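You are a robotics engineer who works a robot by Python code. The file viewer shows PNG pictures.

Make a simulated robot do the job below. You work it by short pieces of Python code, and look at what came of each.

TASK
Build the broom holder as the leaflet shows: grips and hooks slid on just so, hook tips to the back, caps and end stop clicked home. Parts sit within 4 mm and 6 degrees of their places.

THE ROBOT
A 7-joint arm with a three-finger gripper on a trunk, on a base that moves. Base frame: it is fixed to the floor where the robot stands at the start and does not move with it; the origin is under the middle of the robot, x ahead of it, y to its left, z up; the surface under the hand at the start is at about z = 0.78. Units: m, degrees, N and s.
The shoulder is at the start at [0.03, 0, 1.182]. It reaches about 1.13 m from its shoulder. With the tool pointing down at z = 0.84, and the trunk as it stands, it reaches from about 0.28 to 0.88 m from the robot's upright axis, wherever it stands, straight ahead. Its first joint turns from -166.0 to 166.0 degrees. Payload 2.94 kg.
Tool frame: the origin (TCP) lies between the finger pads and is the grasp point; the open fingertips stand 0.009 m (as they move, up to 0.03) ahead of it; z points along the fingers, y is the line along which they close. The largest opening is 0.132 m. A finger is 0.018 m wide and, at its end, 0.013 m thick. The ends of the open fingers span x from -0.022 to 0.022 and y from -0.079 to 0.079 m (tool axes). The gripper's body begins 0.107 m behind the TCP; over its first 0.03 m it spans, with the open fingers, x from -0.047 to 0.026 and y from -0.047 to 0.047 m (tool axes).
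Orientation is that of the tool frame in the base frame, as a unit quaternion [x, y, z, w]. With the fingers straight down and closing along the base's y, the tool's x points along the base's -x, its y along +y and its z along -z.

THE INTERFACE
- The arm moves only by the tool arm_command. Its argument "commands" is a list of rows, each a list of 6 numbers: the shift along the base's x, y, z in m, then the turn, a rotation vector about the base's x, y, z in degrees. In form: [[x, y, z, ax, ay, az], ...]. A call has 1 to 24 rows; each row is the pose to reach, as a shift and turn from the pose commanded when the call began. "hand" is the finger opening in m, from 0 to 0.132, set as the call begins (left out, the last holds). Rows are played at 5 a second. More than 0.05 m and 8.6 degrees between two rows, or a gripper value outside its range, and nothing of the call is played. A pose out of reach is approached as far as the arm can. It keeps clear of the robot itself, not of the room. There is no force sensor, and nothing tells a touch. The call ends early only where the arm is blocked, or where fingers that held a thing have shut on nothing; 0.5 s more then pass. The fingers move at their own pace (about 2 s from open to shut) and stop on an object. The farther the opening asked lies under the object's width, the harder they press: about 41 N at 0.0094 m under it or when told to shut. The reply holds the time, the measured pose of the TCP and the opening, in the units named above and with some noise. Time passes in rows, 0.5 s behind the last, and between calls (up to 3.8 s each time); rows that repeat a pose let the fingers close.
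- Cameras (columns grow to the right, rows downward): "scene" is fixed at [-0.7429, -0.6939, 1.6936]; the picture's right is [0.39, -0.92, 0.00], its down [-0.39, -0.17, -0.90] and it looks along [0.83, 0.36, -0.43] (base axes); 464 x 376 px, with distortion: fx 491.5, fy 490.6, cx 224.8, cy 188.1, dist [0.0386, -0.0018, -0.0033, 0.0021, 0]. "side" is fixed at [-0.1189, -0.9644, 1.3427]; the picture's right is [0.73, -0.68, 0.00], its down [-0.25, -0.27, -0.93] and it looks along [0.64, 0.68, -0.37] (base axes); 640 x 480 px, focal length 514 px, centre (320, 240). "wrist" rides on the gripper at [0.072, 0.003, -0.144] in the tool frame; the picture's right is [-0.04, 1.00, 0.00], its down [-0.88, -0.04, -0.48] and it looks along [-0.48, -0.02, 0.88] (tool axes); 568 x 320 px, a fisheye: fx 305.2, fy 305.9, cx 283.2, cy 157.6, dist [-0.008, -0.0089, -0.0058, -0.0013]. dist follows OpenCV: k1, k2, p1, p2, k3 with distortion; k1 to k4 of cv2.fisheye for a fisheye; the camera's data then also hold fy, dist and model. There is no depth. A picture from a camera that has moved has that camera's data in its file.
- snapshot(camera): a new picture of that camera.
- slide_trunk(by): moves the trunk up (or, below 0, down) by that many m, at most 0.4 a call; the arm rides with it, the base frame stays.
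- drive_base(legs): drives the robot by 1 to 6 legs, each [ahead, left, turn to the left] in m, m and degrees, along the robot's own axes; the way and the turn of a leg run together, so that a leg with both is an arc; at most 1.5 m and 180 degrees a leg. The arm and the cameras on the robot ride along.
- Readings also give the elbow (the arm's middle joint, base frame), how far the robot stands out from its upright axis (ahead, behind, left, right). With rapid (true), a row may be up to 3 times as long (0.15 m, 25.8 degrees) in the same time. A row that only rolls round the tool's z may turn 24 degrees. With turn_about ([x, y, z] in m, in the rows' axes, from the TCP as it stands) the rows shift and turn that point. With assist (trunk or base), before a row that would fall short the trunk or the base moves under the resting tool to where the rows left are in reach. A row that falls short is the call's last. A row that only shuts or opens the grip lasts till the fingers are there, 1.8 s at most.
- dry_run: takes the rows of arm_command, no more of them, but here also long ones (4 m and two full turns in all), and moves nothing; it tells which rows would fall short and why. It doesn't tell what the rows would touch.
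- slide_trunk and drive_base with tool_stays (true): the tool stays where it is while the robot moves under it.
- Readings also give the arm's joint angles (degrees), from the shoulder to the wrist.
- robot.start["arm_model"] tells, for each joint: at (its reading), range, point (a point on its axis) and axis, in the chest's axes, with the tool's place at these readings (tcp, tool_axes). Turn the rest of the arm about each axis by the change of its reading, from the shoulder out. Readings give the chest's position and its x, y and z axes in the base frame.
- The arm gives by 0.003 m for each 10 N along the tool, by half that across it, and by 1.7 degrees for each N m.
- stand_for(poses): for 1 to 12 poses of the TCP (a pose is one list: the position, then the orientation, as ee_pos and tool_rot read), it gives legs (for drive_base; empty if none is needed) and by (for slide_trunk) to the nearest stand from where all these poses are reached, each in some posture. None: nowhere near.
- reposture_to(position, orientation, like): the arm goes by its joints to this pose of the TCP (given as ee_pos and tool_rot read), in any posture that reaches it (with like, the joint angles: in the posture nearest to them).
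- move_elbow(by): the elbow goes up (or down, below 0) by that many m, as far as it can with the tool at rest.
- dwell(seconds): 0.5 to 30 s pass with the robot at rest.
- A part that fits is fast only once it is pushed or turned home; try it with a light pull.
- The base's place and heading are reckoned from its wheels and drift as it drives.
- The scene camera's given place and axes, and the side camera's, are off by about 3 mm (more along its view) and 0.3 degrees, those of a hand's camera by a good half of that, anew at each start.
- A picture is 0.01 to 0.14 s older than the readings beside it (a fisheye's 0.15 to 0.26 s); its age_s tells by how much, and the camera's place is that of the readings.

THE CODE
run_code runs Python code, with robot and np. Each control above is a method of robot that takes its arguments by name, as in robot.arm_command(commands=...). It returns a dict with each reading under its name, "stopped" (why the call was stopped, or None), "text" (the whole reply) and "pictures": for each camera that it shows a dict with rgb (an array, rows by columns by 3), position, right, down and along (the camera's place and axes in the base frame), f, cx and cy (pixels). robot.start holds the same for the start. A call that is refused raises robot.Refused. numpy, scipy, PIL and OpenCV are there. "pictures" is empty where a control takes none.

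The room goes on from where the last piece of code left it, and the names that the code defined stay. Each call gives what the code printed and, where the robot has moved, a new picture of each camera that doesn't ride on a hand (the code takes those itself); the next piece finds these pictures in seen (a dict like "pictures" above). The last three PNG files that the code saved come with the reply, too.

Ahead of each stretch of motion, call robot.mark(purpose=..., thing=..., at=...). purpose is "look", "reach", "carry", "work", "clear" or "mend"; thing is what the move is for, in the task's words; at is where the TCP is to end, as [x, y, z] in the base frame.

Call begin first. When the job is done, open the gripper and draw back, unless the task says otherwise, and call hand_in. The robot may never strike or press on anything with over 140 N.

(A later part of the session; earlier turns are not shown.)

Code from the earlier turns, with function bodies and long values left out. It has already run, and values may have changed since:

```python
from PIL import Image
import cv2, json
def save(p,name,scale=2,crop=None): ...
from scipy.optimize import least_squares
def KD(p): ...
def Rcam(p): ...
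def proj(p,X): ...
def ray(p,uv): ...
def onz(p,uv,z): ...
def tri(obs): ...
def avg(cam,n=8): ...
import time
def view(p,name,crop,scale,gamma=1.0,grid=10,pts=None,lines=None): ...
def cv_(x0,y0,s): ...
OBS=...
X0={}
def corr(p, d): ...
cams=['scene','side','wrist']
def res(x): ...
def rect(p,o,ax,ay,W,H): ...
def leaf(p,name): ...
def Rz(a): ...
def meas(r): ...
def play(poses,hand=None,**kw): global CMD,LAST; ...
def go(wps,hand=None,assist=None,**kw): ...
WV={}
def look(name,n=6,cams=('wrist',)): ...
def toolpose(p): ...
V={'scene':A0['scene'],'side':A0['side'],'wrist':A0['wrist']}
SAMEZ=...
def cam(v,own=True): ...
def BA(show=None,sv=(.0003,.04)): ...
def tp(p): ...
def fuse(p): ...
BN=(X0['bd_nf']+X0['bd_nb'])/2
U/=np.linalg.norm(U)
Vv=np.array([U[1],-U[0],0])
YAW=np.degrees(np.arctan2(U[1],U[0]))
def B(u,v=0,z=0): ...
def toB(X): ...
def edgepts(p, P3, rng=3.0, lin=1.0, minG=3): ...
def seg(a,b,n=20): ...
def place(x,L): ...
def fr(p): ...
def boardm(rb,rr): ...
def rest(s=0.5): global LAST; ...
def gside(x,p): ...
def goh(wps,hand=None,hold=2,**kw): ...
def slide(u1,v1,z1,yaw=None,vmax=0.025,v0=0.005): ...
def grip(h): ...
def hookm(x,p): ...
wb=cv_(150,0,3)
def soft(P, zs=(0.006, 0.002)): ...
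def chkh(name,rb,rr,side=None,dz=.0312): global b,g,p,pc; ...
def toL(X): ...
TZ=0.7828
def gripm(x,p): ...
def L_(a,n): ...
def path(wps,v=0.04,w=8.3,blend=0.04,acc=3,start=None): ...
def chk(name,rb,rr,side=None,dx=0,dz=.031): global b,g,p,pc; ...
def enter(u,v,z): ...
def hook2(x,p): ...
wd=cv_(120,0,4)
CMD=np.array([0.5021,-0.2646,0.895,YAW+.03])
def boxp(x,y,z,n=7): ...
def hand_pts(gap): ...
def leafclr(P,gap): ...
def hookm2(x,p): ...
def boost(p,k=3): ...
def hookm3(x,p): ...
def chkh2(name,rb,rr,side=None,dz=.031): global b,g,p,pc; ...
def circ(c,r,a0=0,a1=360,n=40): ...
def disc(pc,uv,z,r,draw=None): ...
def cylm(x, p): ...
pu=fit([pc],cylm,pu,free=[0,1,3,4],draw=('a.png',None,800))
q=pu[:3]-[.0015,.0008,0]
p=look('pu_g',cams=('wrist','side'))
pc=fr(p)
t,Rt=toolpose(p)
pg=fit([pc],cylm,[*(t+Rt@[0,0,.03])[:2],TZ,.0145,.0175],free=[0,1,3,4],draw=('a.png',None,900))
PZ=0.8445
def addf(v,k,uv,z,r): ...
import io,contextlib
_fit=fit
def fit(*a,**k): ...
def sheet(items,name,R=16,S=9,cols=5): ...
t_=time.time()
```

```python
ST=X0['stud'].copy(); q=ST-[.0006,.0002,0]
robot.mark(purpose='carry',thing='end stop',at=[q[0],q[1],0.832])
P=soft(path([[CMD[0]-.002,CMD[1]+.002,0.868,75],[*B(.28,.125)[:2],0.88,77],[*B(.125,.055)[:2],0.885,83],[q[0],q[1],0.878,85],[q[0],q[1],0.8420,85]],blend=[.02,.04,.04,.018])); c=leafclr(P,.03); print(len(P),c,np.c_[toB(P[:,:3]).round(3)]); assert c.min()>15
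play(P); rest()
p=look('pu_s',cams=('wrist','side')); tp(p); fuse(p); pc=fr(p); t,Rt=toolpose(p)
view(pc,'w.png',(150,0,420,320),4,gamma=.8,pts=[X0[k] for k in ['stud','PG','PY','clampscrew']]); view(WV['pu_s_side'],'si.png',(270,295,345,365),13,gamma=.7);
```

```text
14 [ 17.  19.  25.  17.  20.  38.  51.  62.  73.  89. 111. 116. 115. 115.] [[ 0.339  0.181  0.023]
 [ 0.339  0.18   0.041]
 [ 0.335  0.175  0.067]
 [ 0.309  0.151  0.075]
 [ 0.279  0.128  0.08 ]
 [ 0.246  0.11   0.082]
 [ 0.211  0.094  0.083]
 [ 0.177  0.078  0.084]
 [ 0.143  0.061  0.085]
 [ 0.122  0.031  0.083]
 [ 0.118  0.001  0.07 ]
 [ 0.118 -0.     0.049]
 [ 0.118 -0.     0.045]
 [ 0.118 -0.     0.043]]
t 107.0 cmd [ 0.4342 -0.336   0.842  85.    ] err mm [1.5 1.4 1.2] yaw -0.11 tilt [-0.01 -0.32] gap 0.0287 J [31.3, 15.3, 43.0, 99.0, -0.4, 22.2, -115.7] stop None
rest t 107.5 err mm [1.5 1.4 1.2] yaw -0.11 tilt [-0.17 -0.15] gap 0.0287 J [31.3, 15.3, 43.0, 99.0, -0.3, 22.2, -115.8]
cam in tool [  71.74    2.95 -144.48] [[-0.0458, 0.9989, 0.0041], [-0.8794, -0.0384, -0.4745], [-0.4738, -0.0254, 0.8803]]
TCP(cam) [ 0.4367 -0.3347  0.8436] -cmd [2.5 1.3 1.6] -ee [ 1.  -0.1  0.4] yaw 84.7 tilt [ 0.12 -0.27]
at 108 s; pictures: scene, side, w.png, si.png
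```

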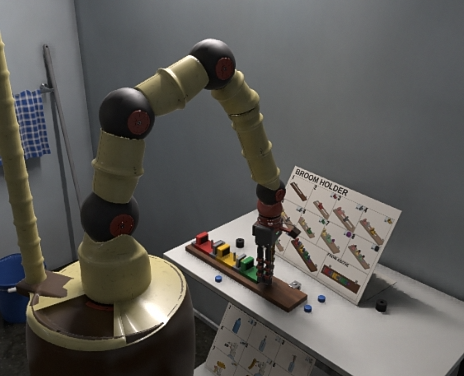

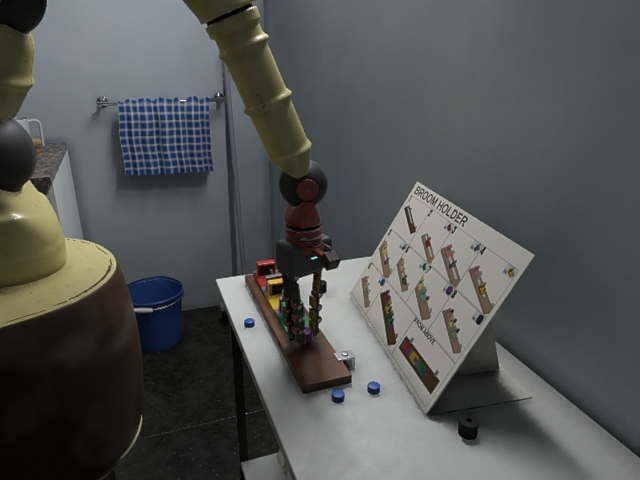

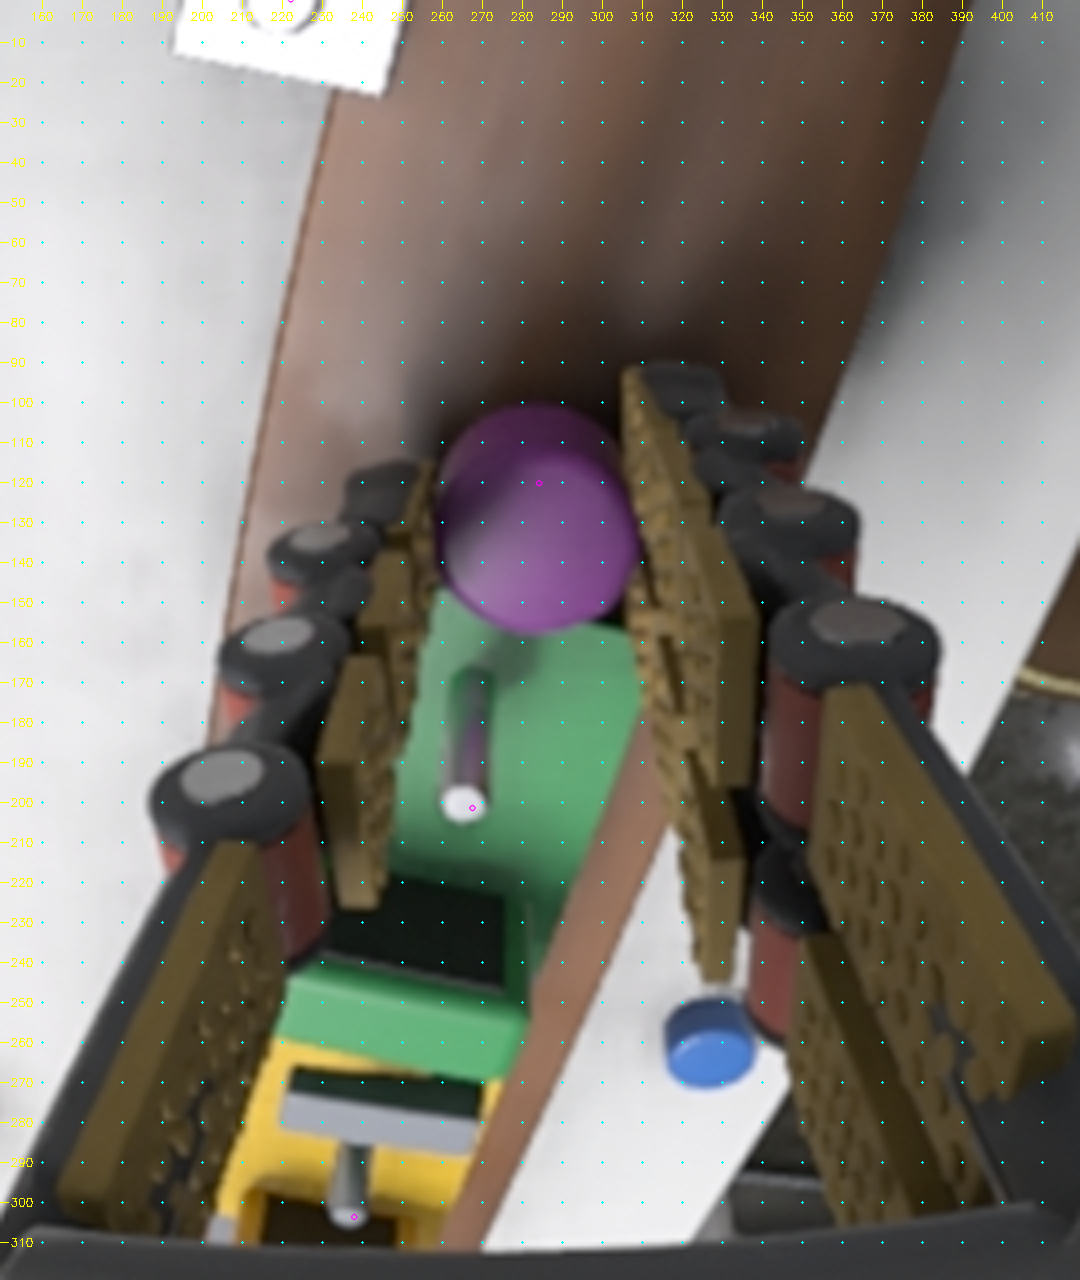

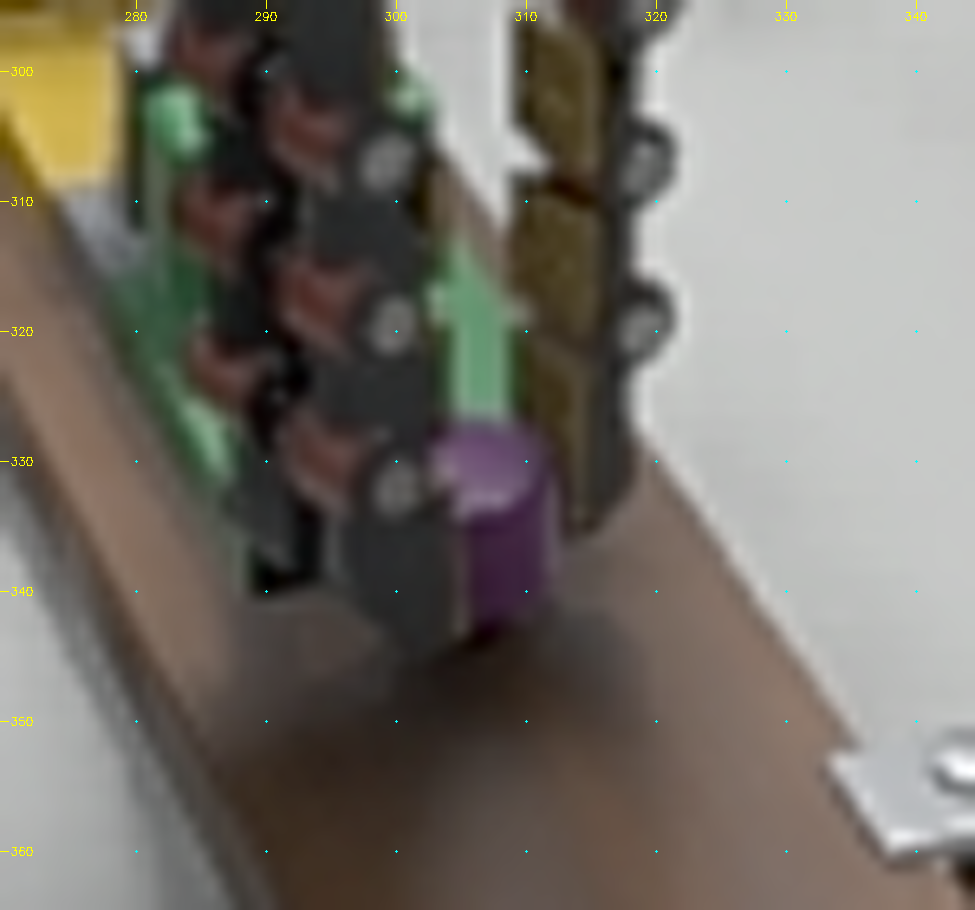

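```python
def locate(p,feats,part,sp=.0015,sr=.08,lines=None):
    pc=fr(p); t,Rt=toolpose(p); Pc=Rcam(pc)@(t+Rt@np.array(part)-pc['position'])
    def res(d):
        q=corr(pc,d); return np.concatenate([(proj(q,X)[0]-uv)/s for X,uv,s in feats]+[d[:3]/sp,d[3:]/np.radians(sr)])
    s=least_squares(res,np.zeros(6),x_scale=.001); q=corr(pc,s.x)
    print('resid px',[(proj(q,X)[0]-uv).round(2).tolist() for X,uv,_ in feats],'shift',((q['position']-pc['position'])*1000).round(2),np.degrees(s.x[3:]).round(2))
    return q,q['position']+Rcam(q).T@Pc
def pinf(p,k,uv=None):
    pc=fr(p); return (X0[k],disc(pc,proj(pc,X0[k])[0] if uv is None else uv,X0[k][2],.003)[0],.3)
CL=onz(cam('red_s2'),[(169.9,99.3),(222.1,95.0)],0.8035)
w4b=cv_(150,0,4)
F=[pinf(p,'PG',w4b(463,804)),pinf(p,'PY',w4b(349,1216)),(CL[0],w4b(171,54),.6),(CL[1],w4b(384,96),.6)]
q,pb=locate(p,F,[.0001,.0003,.0313]); print('part bottom',(toB(pb)*1000).round(2),'stud',(toB(ST)*1000).round(2))
b=fit([q],boardm([(0.07,0.10)],[]),[*BN,YAW,.088,.028],free=[0,4]); print(b,toB(b[:3])*1000)
b=fit([cam('g_f')],boardm([(0.105,0.13)],[]),[*BN,YAW,.088,.028],free=[0,4]); print(b,toB(b[:3])*1000)
pg=fit([q],cylm,[*pb,.015,.0155],free=[0,1,3,4],draw=('a.png',None,700)); print(pg,toB(pg[:3])*1000)
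```

```text
resid px [[0.02, 0.36], [-0.01, -0.35], [0.04, -0.57], [0.0, -0.07]] shift [-1.17  0.52  0.32] [0.05 0.01 0.03]
part bottom [[118.78  -0.63  13.24]] stud [[117.98   0.38   8.15]]
[ 0.38888837 -0.44425138  0.79885957 67.0235363   0.08946046  0.028     ] [[0.17812486 0.42011561 0.        ]]
[ 0.38946174 -0.44425138  0.79885957 67.0235363   0.08807462  0.028     ] [[0.40194321 0.94800139 0.        ]]
[ 0.43431158 -0.33534079  0.81209472  0.01478943  0.01715879] [[118.17941491  -0.27388263  13.23515613]]
at 108 s; pictures: a.png
```

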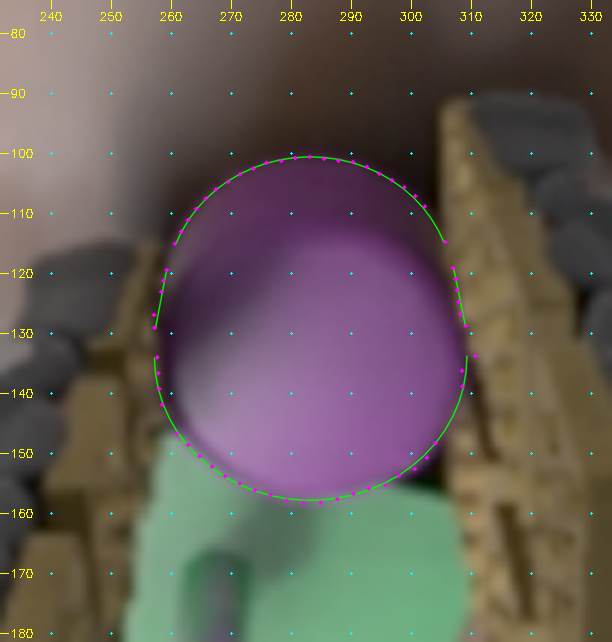

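```python
d=-.00045*U+.0007*Vv; q=CMD[:3]+d
go([[q[0],q[1],0.839,85.05],[q[0],q[1],0.831,85.05]],v=.0045,acc=1); rest()
p=look('pu_p',cams=('wrist','side')); tp(p); fuse(p); pc=fr(p)
def track(p0,uv0,p1,uv1,R=6,S=5):
    a=cv2.getRectSubPix(p0['rgbf'],(2*R+1,2*R+1),tuple(map(float,uv0))); best=None
    def f(d):
        b=cv2.getRectSubPix(p1['rgbf'],(2*R+1,2*R+1),(float(uv1[0]+d[0]),float(uv1[1]+d[1]))); return (((a-a.mean())/a.std()-(b-b.mean())/b.std())**2).mean()
    c=np.zeros(2)
    for st,n in ((1,S),(.25,4),(.06,4)):
        G=[c+st*np.array([i,j]) for i in range(-n,n+1) for j in range(-n,n+1)]; c=min(G,key=f)
    return np.array(uv1)+c
def purple_state(p):
    pc=fr(p); F2=[(X,track(WV['pu_s'],uv,p,proj(pc,X)[0]),s) for X,uv,s in F]
    q,pb=locate(p,F2,[.0004,.0001,.0313]); print('part bottom',(toB(pb)*1000).round(2),'stud',(toB(ST)*1000).round(2))
    pg=fit([q],cylm,[*pb,.015,.0165],free=[0,1,3,4],draw=('a.png',(225,80,345,215),7)); print(pg,toB(pg[:3])*1000)
purple_state(p); view(WV['pu_p_side'],'si.png',(270,295,345,365),13,gamma=.7);
```

```text
t 108.5 cmd [ 0.4347 -0.3367  0.831  85.05  ] err mm [0.2 1.9 2.2] yaw -0.16 tilt [-0.18 -0.32] gap 0.0287 J [31.3, 16.6, 43.4, 98.2, -0.5, 21.4, -115.6] stop None
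rest t 109.0 err mm [0.2 1.8 2.2] yaw -0.16 tilt [-0.18 -0.32] gap 0.0287 J [31.3, 16.6, 43.4, 98.2, -0.5, 21.5, -115.6]
cam in tool [  73.24    1.73 -143.88] [[-0.0448, 0.999, 0.0037], [-0.8781, -0.0376, -0.477], [-0.4764, -0.0246, 0.8789]]
TCP(cam) [ 0.4369 -0.3361  0.8332] -cmd [2.2 0.5 2.2] -ee [ 2.  -1.2 -0. ] yaw 84.76 tilt [ 0.11 -0.27]
resid px [[-0.65, -1.16], [0.48, 1.51], [1.24, 0.43], [0.09, 0.82]] shift [-0.9  -1.22  2.82] [-0.24  0.03 -0.08]
part bottom [[117.15   0.67   5.55]] stud [[117.98   0.38   8.15]]
[ 0.43463969 -0.33685967  0.80441302  0.01483428  0.0169605 ] [[116.90911407   0.62108988   5.55345647]]
at 109 s; pictures: scene, side, a.png, si.png
```

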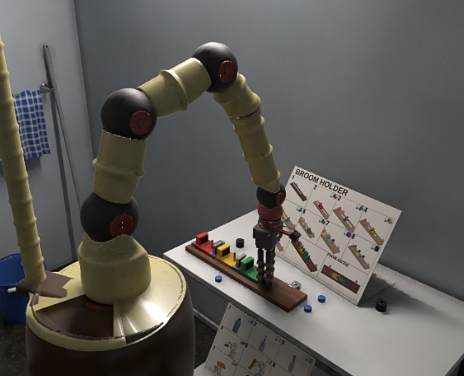

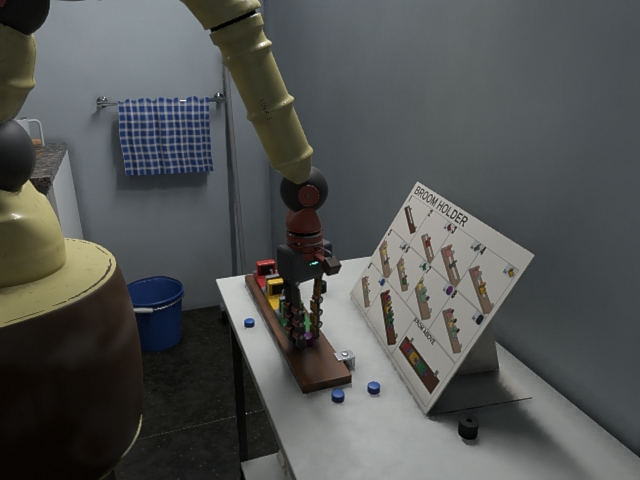

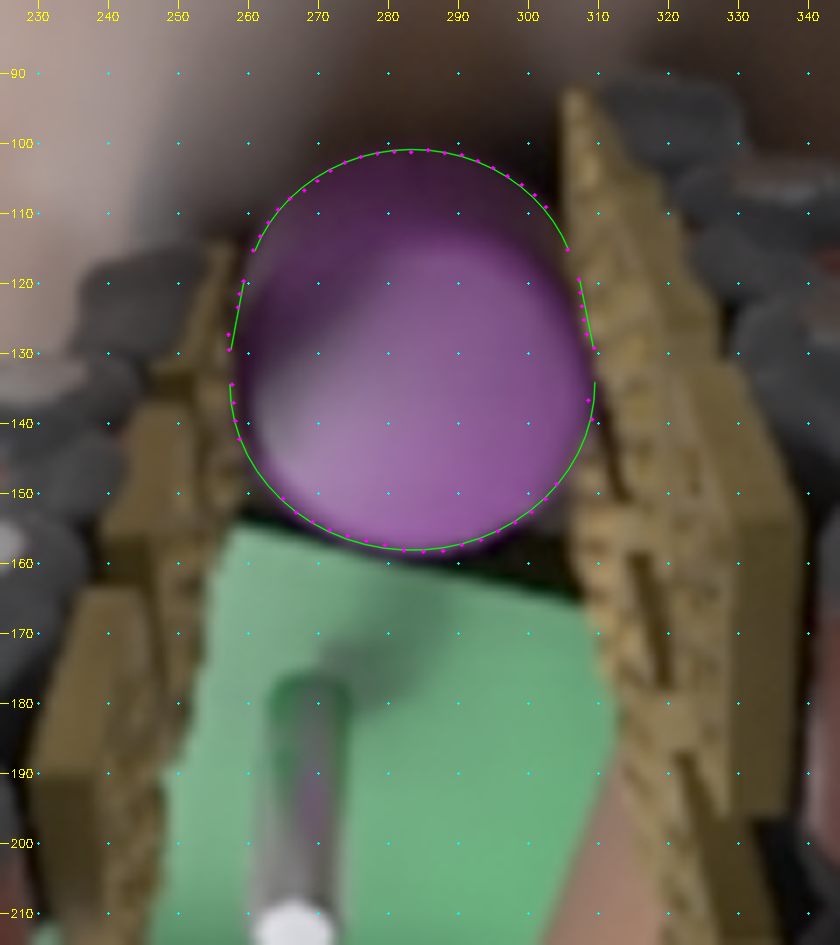

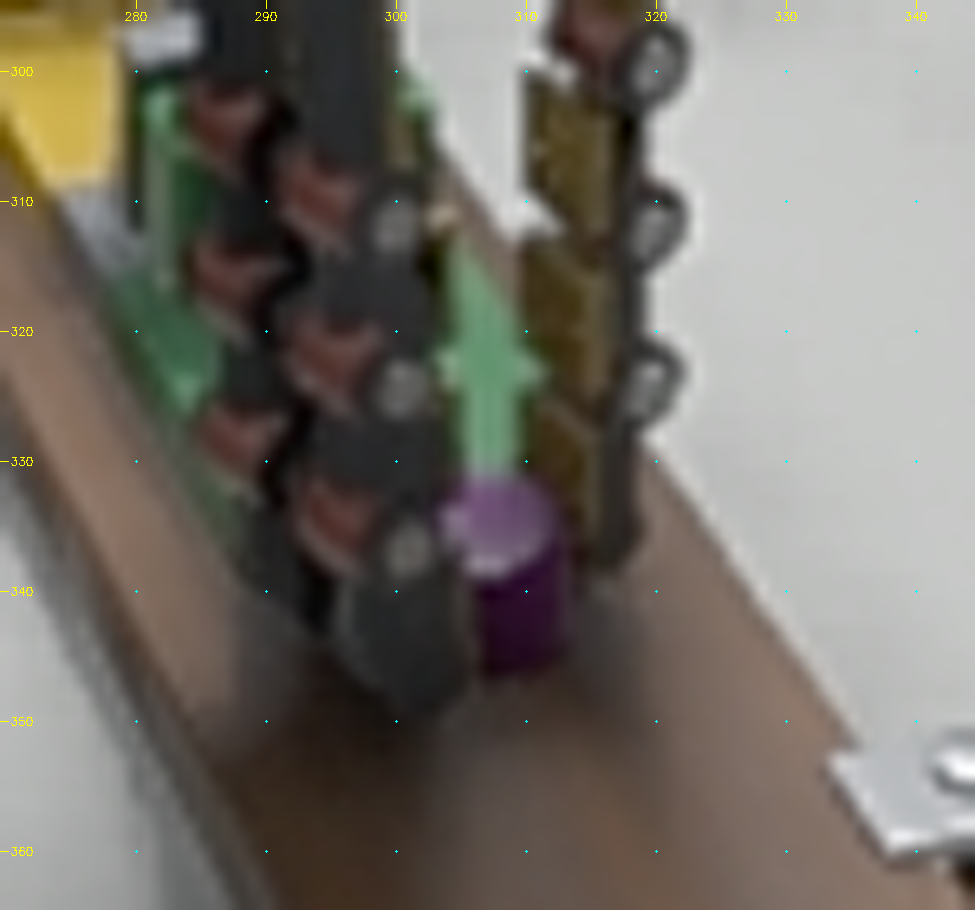

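```python
robot.mark(purpose='work',thing='end stop, pressed home',at=[CMD[0],CMD[1],0.832])
def pinrow(name,k='PG'):
    p=look(name,cams=('wrist','side')); tp(p); fuse(p); pc=fr(p)
    uv=track(WV['pu_s'],F[0][1],p,proj(pc,X0[k])[0],S=8); uv=disc(pc,uv,X0[k][2],.003)[0]; print('>>',name,uv.round(2)); return p
uv=track(WV['pu_s'],F[0][1],WV['pu_p'],proj(fr(WV['pu_p']),X0['PG'])[0]); print('before',F[0][1],disc(fr(WV['pu_p']),uv,X0['PG'][2],.003)[0])
go([CMD[0],CMD[1],0.8225,CMD[3]],v=.004,acc=1); rest(); p1=pinrow('pu_p2')
go([CMD[0],CMD[1],0.8338,CMD[3]],v=.005,acc=1); rest(); p2=pinrow('pu_p3')
Image.fromarray(np.hstack([view(WV[n],None,(235,85,335,230),5,gamma=.6) for n in ['pu_p','pu_p2','pu_p3']])).save('a.png')
Image.fromarray(np.hstack([view(WV[n+'_side'],None,(285,310,330,360),11,gamma=.6) for n in ['pu_p','pu_p2','pu_p3']])).save('b.png')
```

```text
before [265.40751342 200.5828882 ] [266.56211244 213.10074781]
t 109.8 cmd [ 0.4347 -0.3367  0.8225 85.05  ] err mm [-0.2  1.3 10.1] yaw -0.16 tilt [-0.01 -0.32] gap 0.0287 J [31.3, 17.1, 43.4, 97.7, -0.6, 21.4, -115.5] stop None
rest t 110.3 err mm [-0.1  1.3 10. ] yaw -0.32 tilt [-0.1 -0.4] gap 0.0287 J [31.2, 17.2, 43.4, 97.6, -1.0, 21.7, -115.0]
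cam in tool [  72.67    1.59 -144.68] [[-0.0408, 0.9992, -0.0008], [-0.8789, -0.0363, -0.4756], [-0.4753, -0.0187, 0.8796]]
TCP(cam) [ 0.4359 -0.3362  0.8332] -cmd [ 1.2  0.5 10.7] -ee [ 1.3 -0.8  0.7] yaw 84.82 tilt [-0.08 -0.4 ]
>> pu_p2 [266.11 214.98]
t 111.3 cmd [ 0.4347 -0.3367  0.8338 85.05  ] err mm [-0.2  1.3 -1.3] yaw 0.17 tilt [-0.18 -0.32] gap 0.0287 J [31.3, 16.6, 43.5, 98.3, -0.7, 21.4, -115.8] stop None
rest t 111.8 err mm [-0.2  1.3 -1.3] yaw 0.17 tilt [-0.18 -0.32] gap 0.0287 J [31.3, 16.5, 43.5, 98.3, -0.7, 21.3, -115.9]
cam in tool [  73.99    1.68 -143.67] [[-0.0439, 0.999, 0.0008], [-0.8776, -0.0381, -0.4779], [-0.4774, -0.0216, 0.8784]]
TCP(cam) [ 0.4361 -0.3372  0.8324] -cmd [ 1.4 -0.5 -1.4] -ee [ 1.6 -1.8 -0.1] yaw 85.14 tilt [-0.05 -0.19]
>> pu_p3 [265.48 214.96]
at 112 s; pictures: scene, side, a.png, b.png
```

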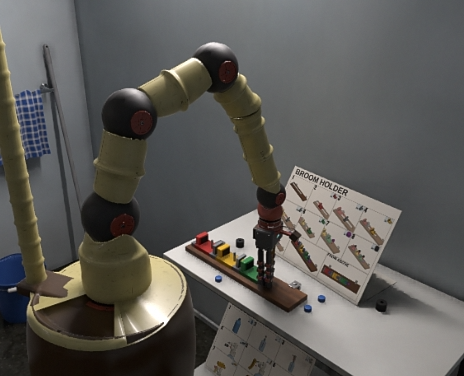

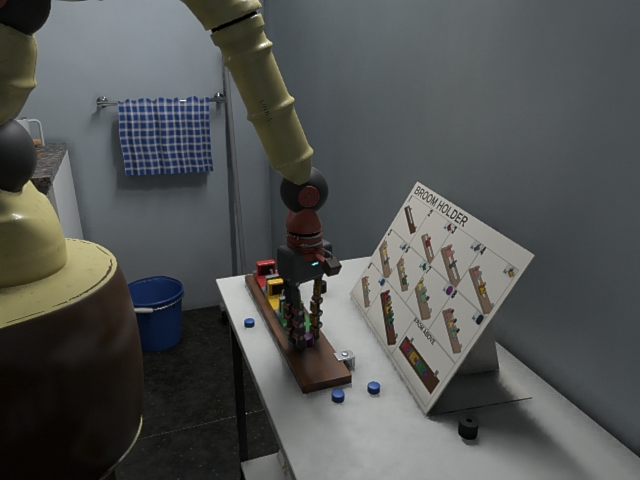

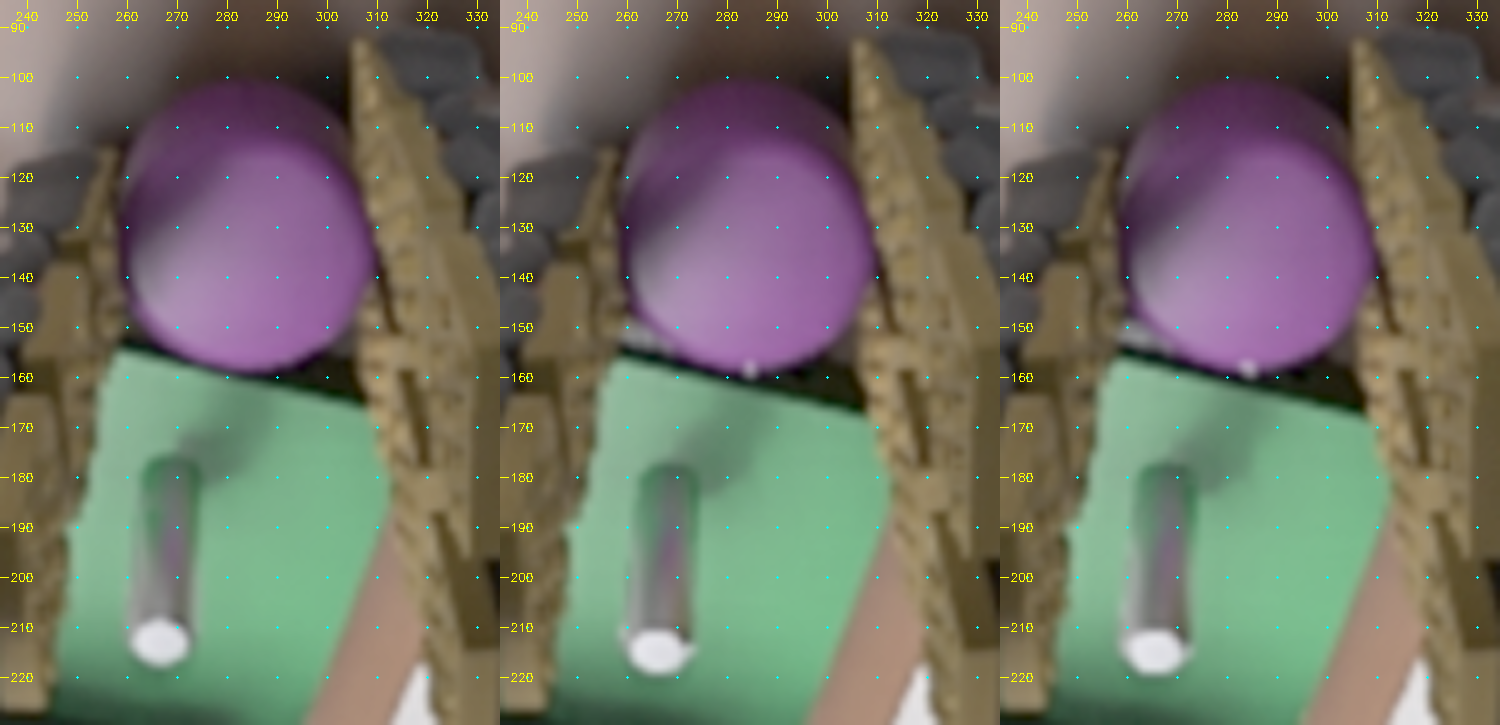

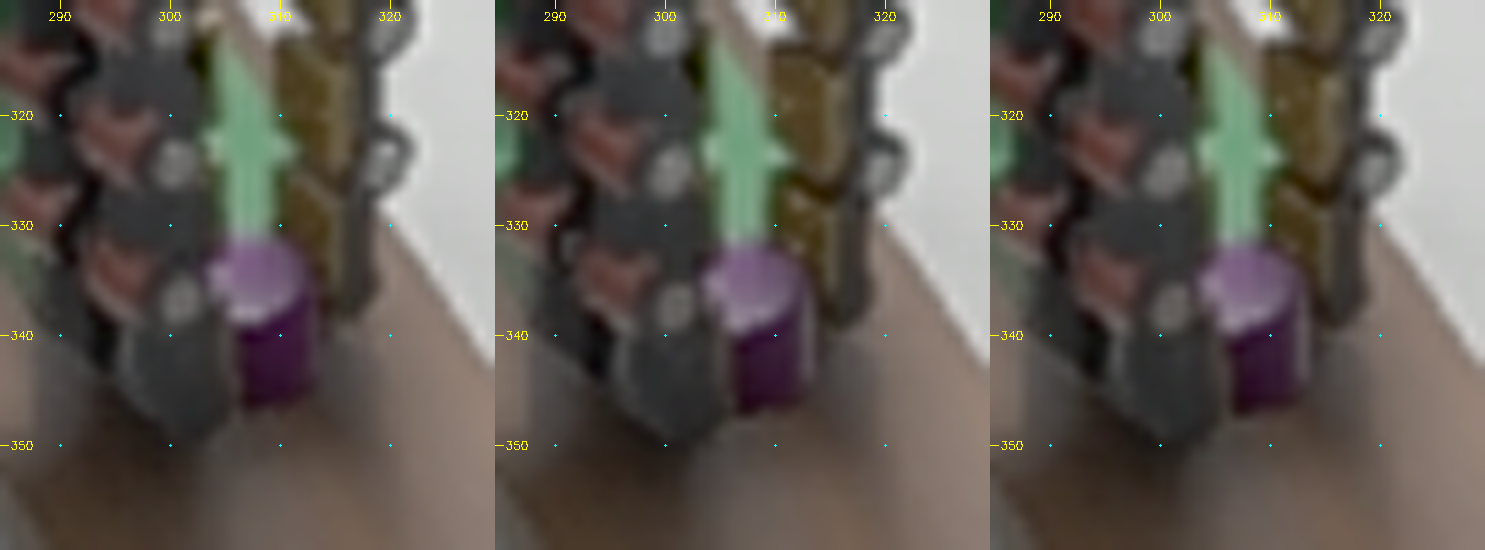

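```python
robot.mark(purpose='clear',thing='end stop',at=[CMD[0],CMD[1],0.89])
grip(0.037)
r1=X0['roll1']; RY=55
robot.mark(purpose='reach',thing='first roller',at=[r1[0],r1[1],0.815])
P=path([[CMD[0],CMD[1],0.892,CMD[3]],[*B(.22,.07)[:2],0.89,70],[r1[0]-.0005,r1[1]-.0005,0.862,RY]],blend=[.018,.06]); c=leafclr(P,.04); print(len(P),c,np.c_[toB(P[:,:3]).round(3)]); assert c.min()>15
play(P); rest()
p=look('r1_h',cams=('wrist','side')); tp(p); fuse(p); pc=fr(p); t,Rt=toolpose(p)
ro=fit([pc],cylm,[*r1[:2],TZ,.013,.023],free=[0,1,3,4],draw=('a.png',None,700)); print(ro,(ro[:3]-t)@Rt,t-CMD[:3])
uv,X,rr=disc(pc,proj(pc,ro[:3]+[0,0,.0231])[0],0.8059,.004); print(X,rr,(X-t)@Rt)
view(p,'w.png',(0,0,568,320),2.5,grid=20); view(WV['r1_h_side'],'si.png',(240,250,345,365),9,gamma=.7);
```

```text
t 112.7 cmd [ 0.4347 -0.3367  0.8338 85.05  ] err mm [-0.   0.8  1.3] yaw 0.17 tilt [ 0.32 -0.18] gap 0.0364 J [31.4, 16.3, 43.4, 98.5, 0.1, 21.3, -116.6] stop None
11 [108. 112. 119. 115. 100.  85.  73.  61.  51.  47.  47.] [[0.117 0.001 0.044]
 [0.117 0.001 0.061]
 [0.12  0.002 0.087]
 [0.148 0.021 0.093]
 [0.179 0.042 0.092]
 [0.21  0.061 0.09 ]
 [0.243 0.077 0.085]
 [0.276 0.09  0.078]
 [0.309 0.101 0.071]
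 [0.332 0.109 0.066]
 [0.343 0.113 0.063]]
t 115.8 cmd [ 0.6264 -0.173   0.862  55.    ] err mm [3.5 1.4 1. ] yaw 0.03 tilt [ 0.16 -0.3 ] gap 0.0364 J [7.9, 28.0, 34.6, 81.5, -0.2, 35.4, -62.8] stop None
rest t 116.3 err mm [3.5 1.3 1.1] yaw 0.03 tilt [ 0.21 -0.15] gap 0.0364 J [7.9, 28.0, 34.6, 81.5, -0.2, 35.3, -62.8]
cam in tool [  72.31    1.87 -143.5 ] [[-0.0435, 0.9991, 0.0008], [-0.8798, -0.038, -0.4738], [-0.4733, -0.0213, 0.8806]]
TCP(cam) [ 0.6307 -0.1731  0.8625] -cmd [ 4.4 -0.1  0.5] -ee [ 0.8 -1.4 -0.6] yaw 54.96 tilt [ 0.22 -0.31]
[ 0.62620682 -0.17233942  0.7828      0.01442203  0.02353032] [0.00156857 0.00269237 0.0799763 ] [0.00264748 0.00072882 0.00078776]
[ 0.62636318 -0.17213382  0.8059    ] 0.0041728914009731095 [0.00134291 0.00255375 0.05687637]
at 116 s; pictures: scene, side, a.png, w.png, si.png
```

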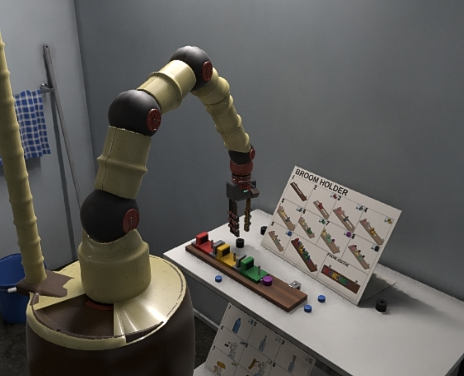

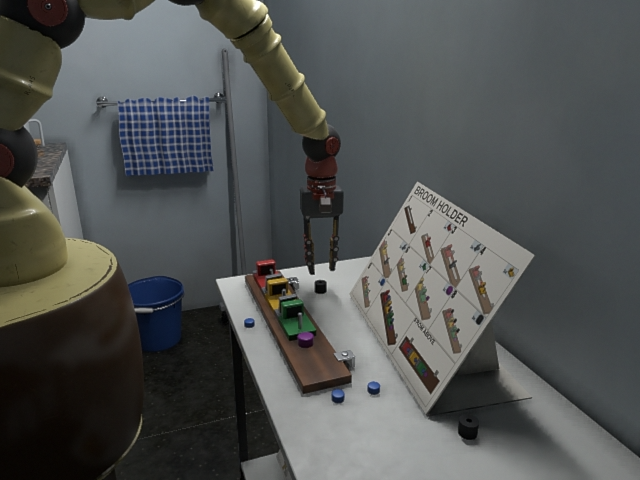

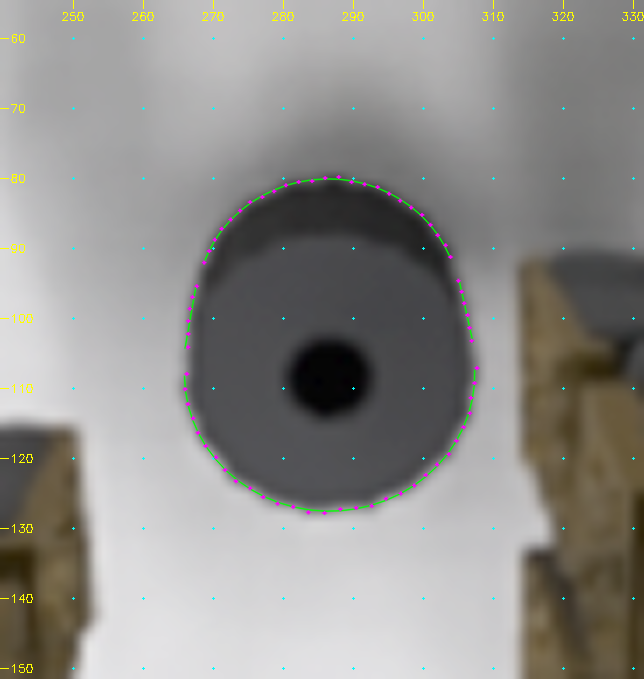

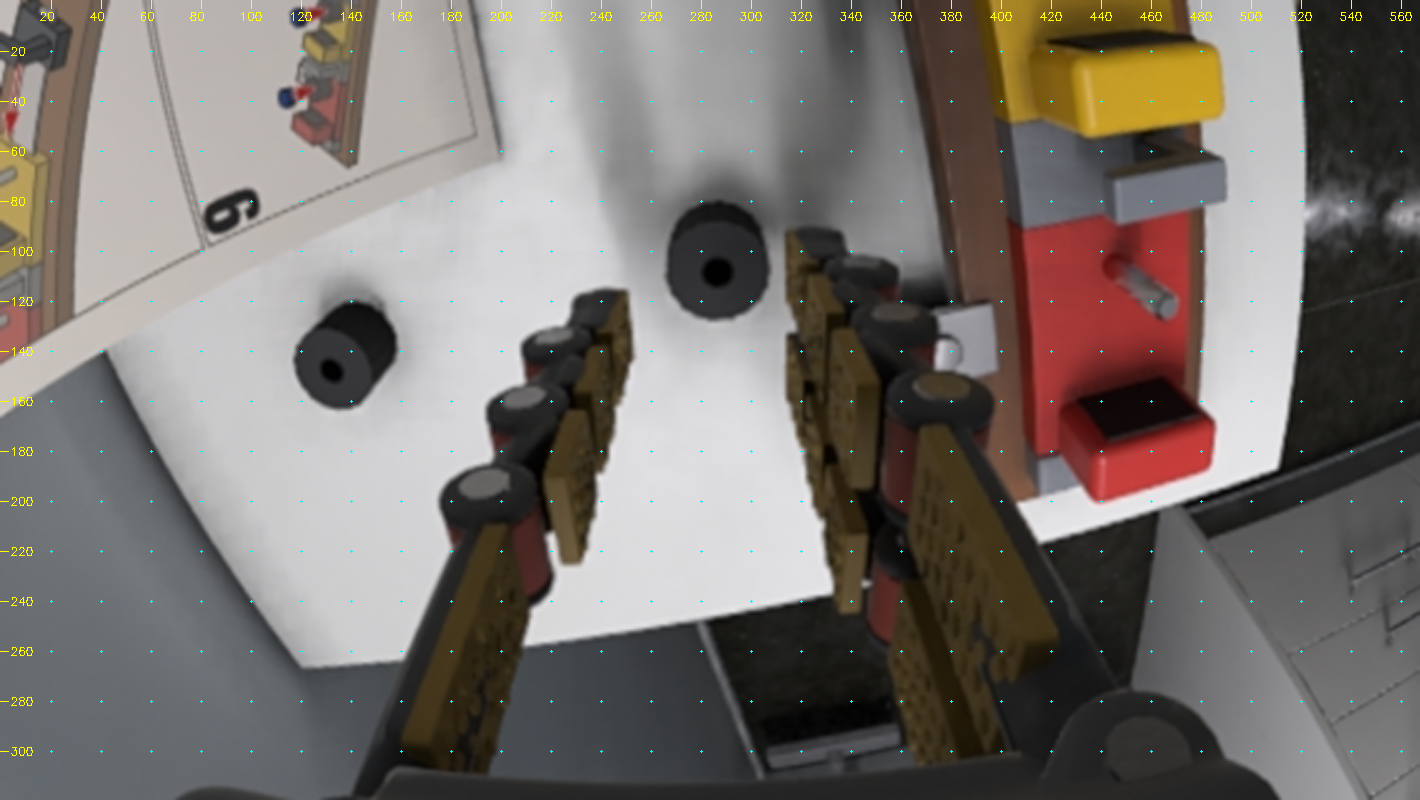

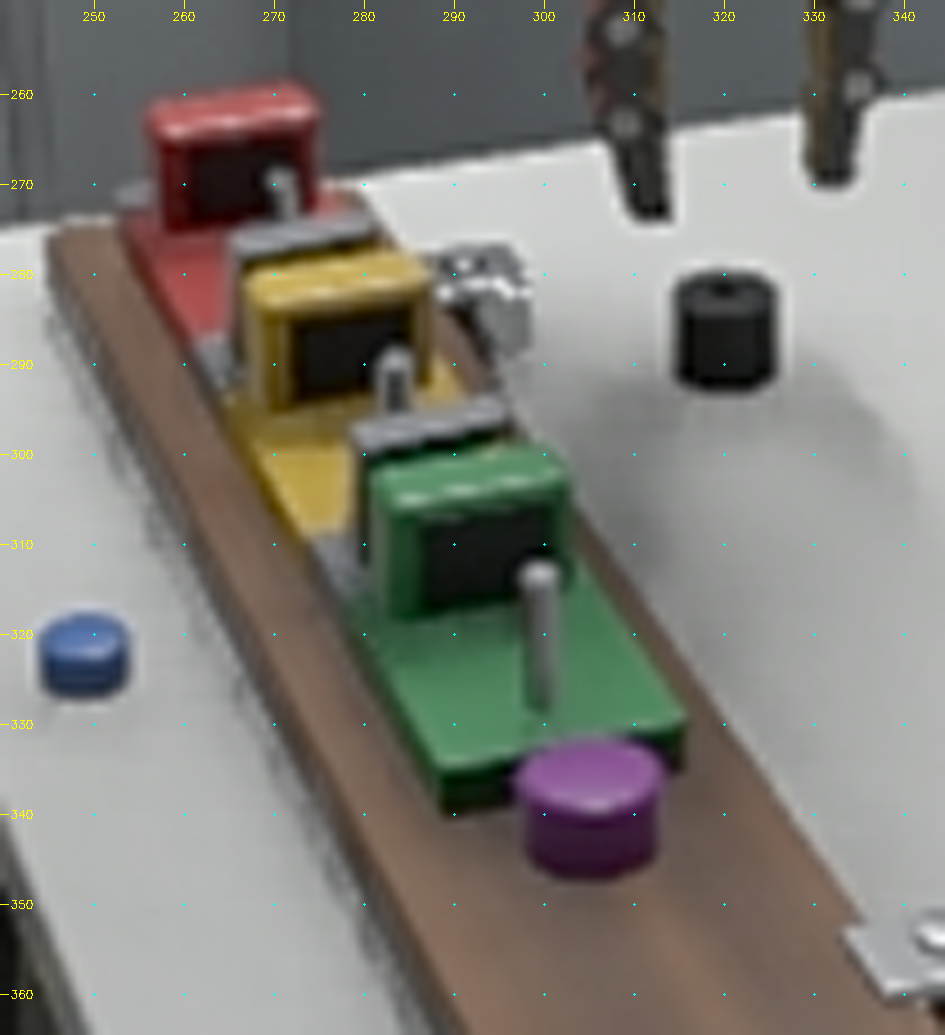

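```python
q=(ro[:3]+X)/2-[.0020,.0007,0]
go([[q[0],q[1],0.84,RY],[q[0],q[1],0.8150,RY]],hand=0.041,v=.022)
r=grip(0.019); rest()
p=look('r1_g'); tp(p); fuse(p); pc=fr(p); t,Rt=toolpose(p)
def held_roller(pc,t,Rt,dz,draw=None):
    c=t+Rt@[0,0,dz]
    uv,X,rr=disc(boost(pc,3),proj(pc,t+Rt@[0,0,dz-.0233])[0],c[2]+.0233,.0042)
    ro=fit([boost(pc,2)],cylm,[X[0],X[1],c[2],.0143,.0233],free=[0,1,3],draw=draw)
    print('hole',uv.round(2),((X-t)@Rt*1000).round(2),round(rr*1000,2),'body',((ro[:3]-t)@Rt*1000).round(2),(ro[3:]*1000).round(2)); return X,ro
DZ=t[2]-TZ; print(DZ); held_roller(pc,t,Rt,DZ,('a.png',None,800));
```

```text
t 117.7 cmd [ 0.6243 -0.1729  0.815  55.    ] err mm [1.7 0.6 1.7] yaw 0.18 tilt [ 0.16 -0.3 ] gap 0.0404 J [8.0, 31.9, 36.2, 80.0, -0.3, 31.5, -62.8] stop None
t 118.9 cmd [ 0.6243 -0.1729  0.815  55.    ] err mm [1.7 0.4 1.2] yaw -0.08 tilt [ 0.11 -0.2 ] gap 0.0277 J [8.0, 32.0, 36.2, 79.9, -0.3, 31.5, -62.8] stop None
rest t 119.4 err mm [1.7 0.4 1.2] yaw 0.13 tilt [ 0.21 -0.15] gap 0.0277 J [8.0, 32.0, 36.2, 79.9, -0.3, 31.5, -62.8]
cam in tool [  71.38    2.77 -143.01] [[-0.0465, 0.9989, 0.0008], [-0.8795, -0.0405, -0.4741], [-0.4736, -0.0228, 0.8804]]
TCP(cam) [ 0.6269 -0.1727  0.8151] -cmd [2.6 0.3 0.1] -ee [ 0.9 -0.2 -1.1] yaw 54.89 tilt [ 0.24 -0.3 ]
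0.032910956077191966
hole [284.08 141.7 ] [-1.23  0.47  9.61] 4.26 body [-1.05  0.56 32.91] [14.56 23.3 ]
at 119 s; pictures: scene, side, a.png
```

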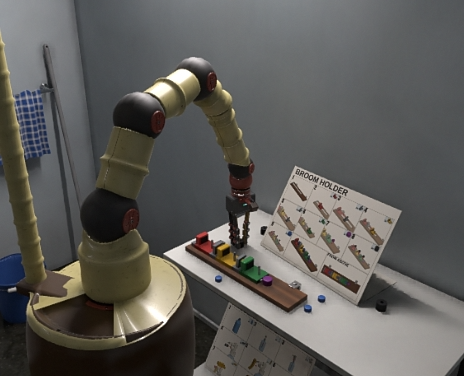

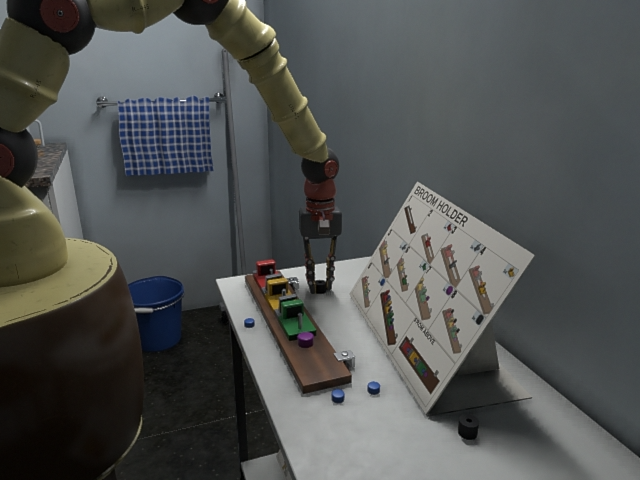

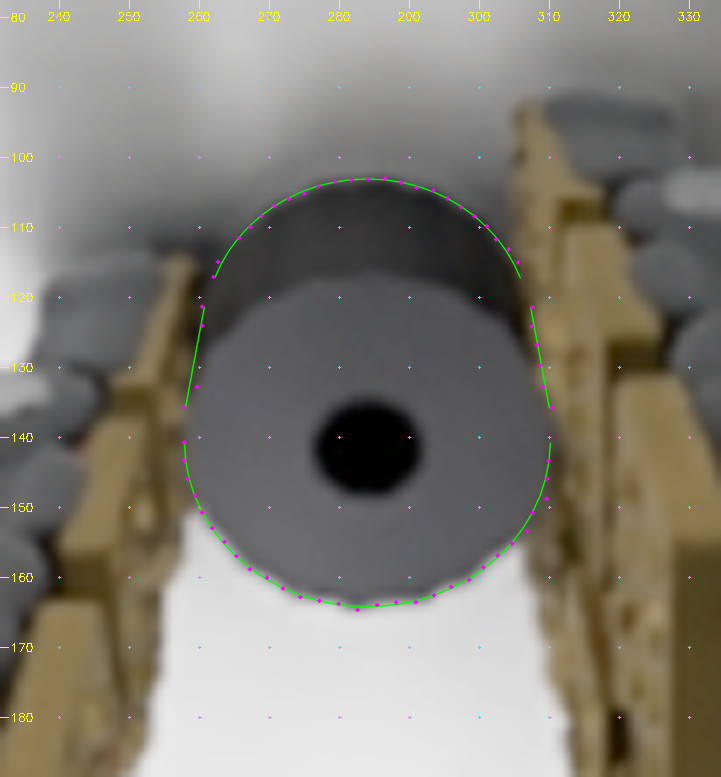

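```python
BT=0.8137  # top of a grip's base on the board
def basem(u0,u1,te=(-.024,.024)):
    def m(x,p):  # x: trailing edge centre, z, heading, width
        return place(x,[seg([0,te[0],0],[0,te[1],0],40),seg([u0,x[4]/2,0],[u1,x[4]/2,0],14),seg([u0,-x[4]/2,0],[u1,-x[4]/2,0],14)])
    return m
for v,k in [('red_f','PR'),('y_f','PY'),('g_f','PG'),('h2_m','PY'),('drv','PY')]:
    c=X0[k]-U*.0155; x=fit([cam(v)],basem(.001,.014),[c[0],c[1],BT,YAW,.0555],free=[0,1,3,4],rngs=(2,1.5,1.2)); print(v,(((X0[k]-x[:3])@Rz(x[3]))*1000).round(2),x[3:].round(4))
view(pc,'w0.png',(0,0,568,320),2.5,grid=20,pts=[X0[k] for k in ['PR','roll2','screw2','bd_fb']])
PR=X0['PR'].copy(); q=PR-Rz(RY)@[.001,.0005,0]-[.0008,.0004,0]
robot.mark(purpose='carry',thing='first roller',at=[q[0],q[1],0.846])
zs=PR[2]+DZ-.001
P=soft(path([[CMD[0],CMD[1],0.897,RY],[q[0],q[1],0.899,RY],[q[0],q[1],zs+.0045,RY]],blend=[.035,.012],v=.032),(0.004,)); print(len(P),np.c_[toB(P[:,:3]).round(3)])
play(P); rest()
p=look('r1_s',cams=('wrist','side')); tp(p); fuse(p); pc=fr(p); t,Rt=toolpose(p)
X,ro=held_roller(pc,t,Rt,DZ)
c=PR-U*.0155; x=fit([pc],basem(.001,.012),[c[0],c[1],BT,YAW,.0555],free=[0,1,3,4],rngs=(3,2,1.2),draw=('a.png',(170,0,400,260),5)); print(x)
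print('roller in grip frame',((ro[:3]-x[:3])@Rz(x[3])*1000).round(2))
```

```text
red_f [15.54 -0.27 32.85] [66.8239  0.0551]
y_f [15.78  0.14 32.9 ] [67.0686  0.0557]
g_f [15.54 -0.19 32.95] [67.0759  0.0551]
h2_m [16.09 -0.07 32.9 ] [66.9984  0.0558]
drv [16.    0.35 32.9 ] [66.8972  0.0548]
10 [[0.342 0.111 0.023]
 [0.342 0.111 0.037]
 [0.342 0.111 0.057]
 [0.342 0.109 0.078]
 [0.345 0.095 0.095]
 [0.35  0.068 0.099]
 [0.355 0.039 0.099]
 [0.36  0.011 0.1  ]
 [0.362 0.    0.088]
 [0.362 0.    0.084]]
t 121.9 cmd [ 0.5297 -0.1113  0.883  55.    ] err mm [2.1 2.5 1.3] yaw 0.03 tilt [ 0.11 -0.2 ] gap 0.0277 J [2.3, 14.2, 39.8, 97.1, -0.4, 28.5, -57.0] stop None
rest t 122.4 err mm [2.2 2.5 1.1] yaw 0.03 tilt [ 0.   -0.26] gap 0.0277 J [2.3, 14.2, 39.8, 97.1, -0.4, 28.5, -57.0]
cam in tool [  73.61    2.92 -143.34] [[-0.0431, 0.9991, 0.0019], [-0.8784, -0.037, -0.4764], [-0.4759, -0.0222, 0.8792]]
TCP(cam) [ 0.5315 -0.1104  0.8835] -cmd [1.8 0.9 0.5] -ee [-0.4 -1.6 -0.6] yaw 54.99 tilt [ 0.17 -0.32]
hole [284.07 141.73] [-1.24  0.47  9.6 ] 4.22 body [-1.41  0.66 32.9 ] [14.62 23.3 ]
[ 0.52472558 -0.12420539  0.8137     68.43674572  0.05522388]
roller in grip frame [17.07 -0.62 37.18]
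at 122 s; pictures: scene, side, w0.png, a.png
```

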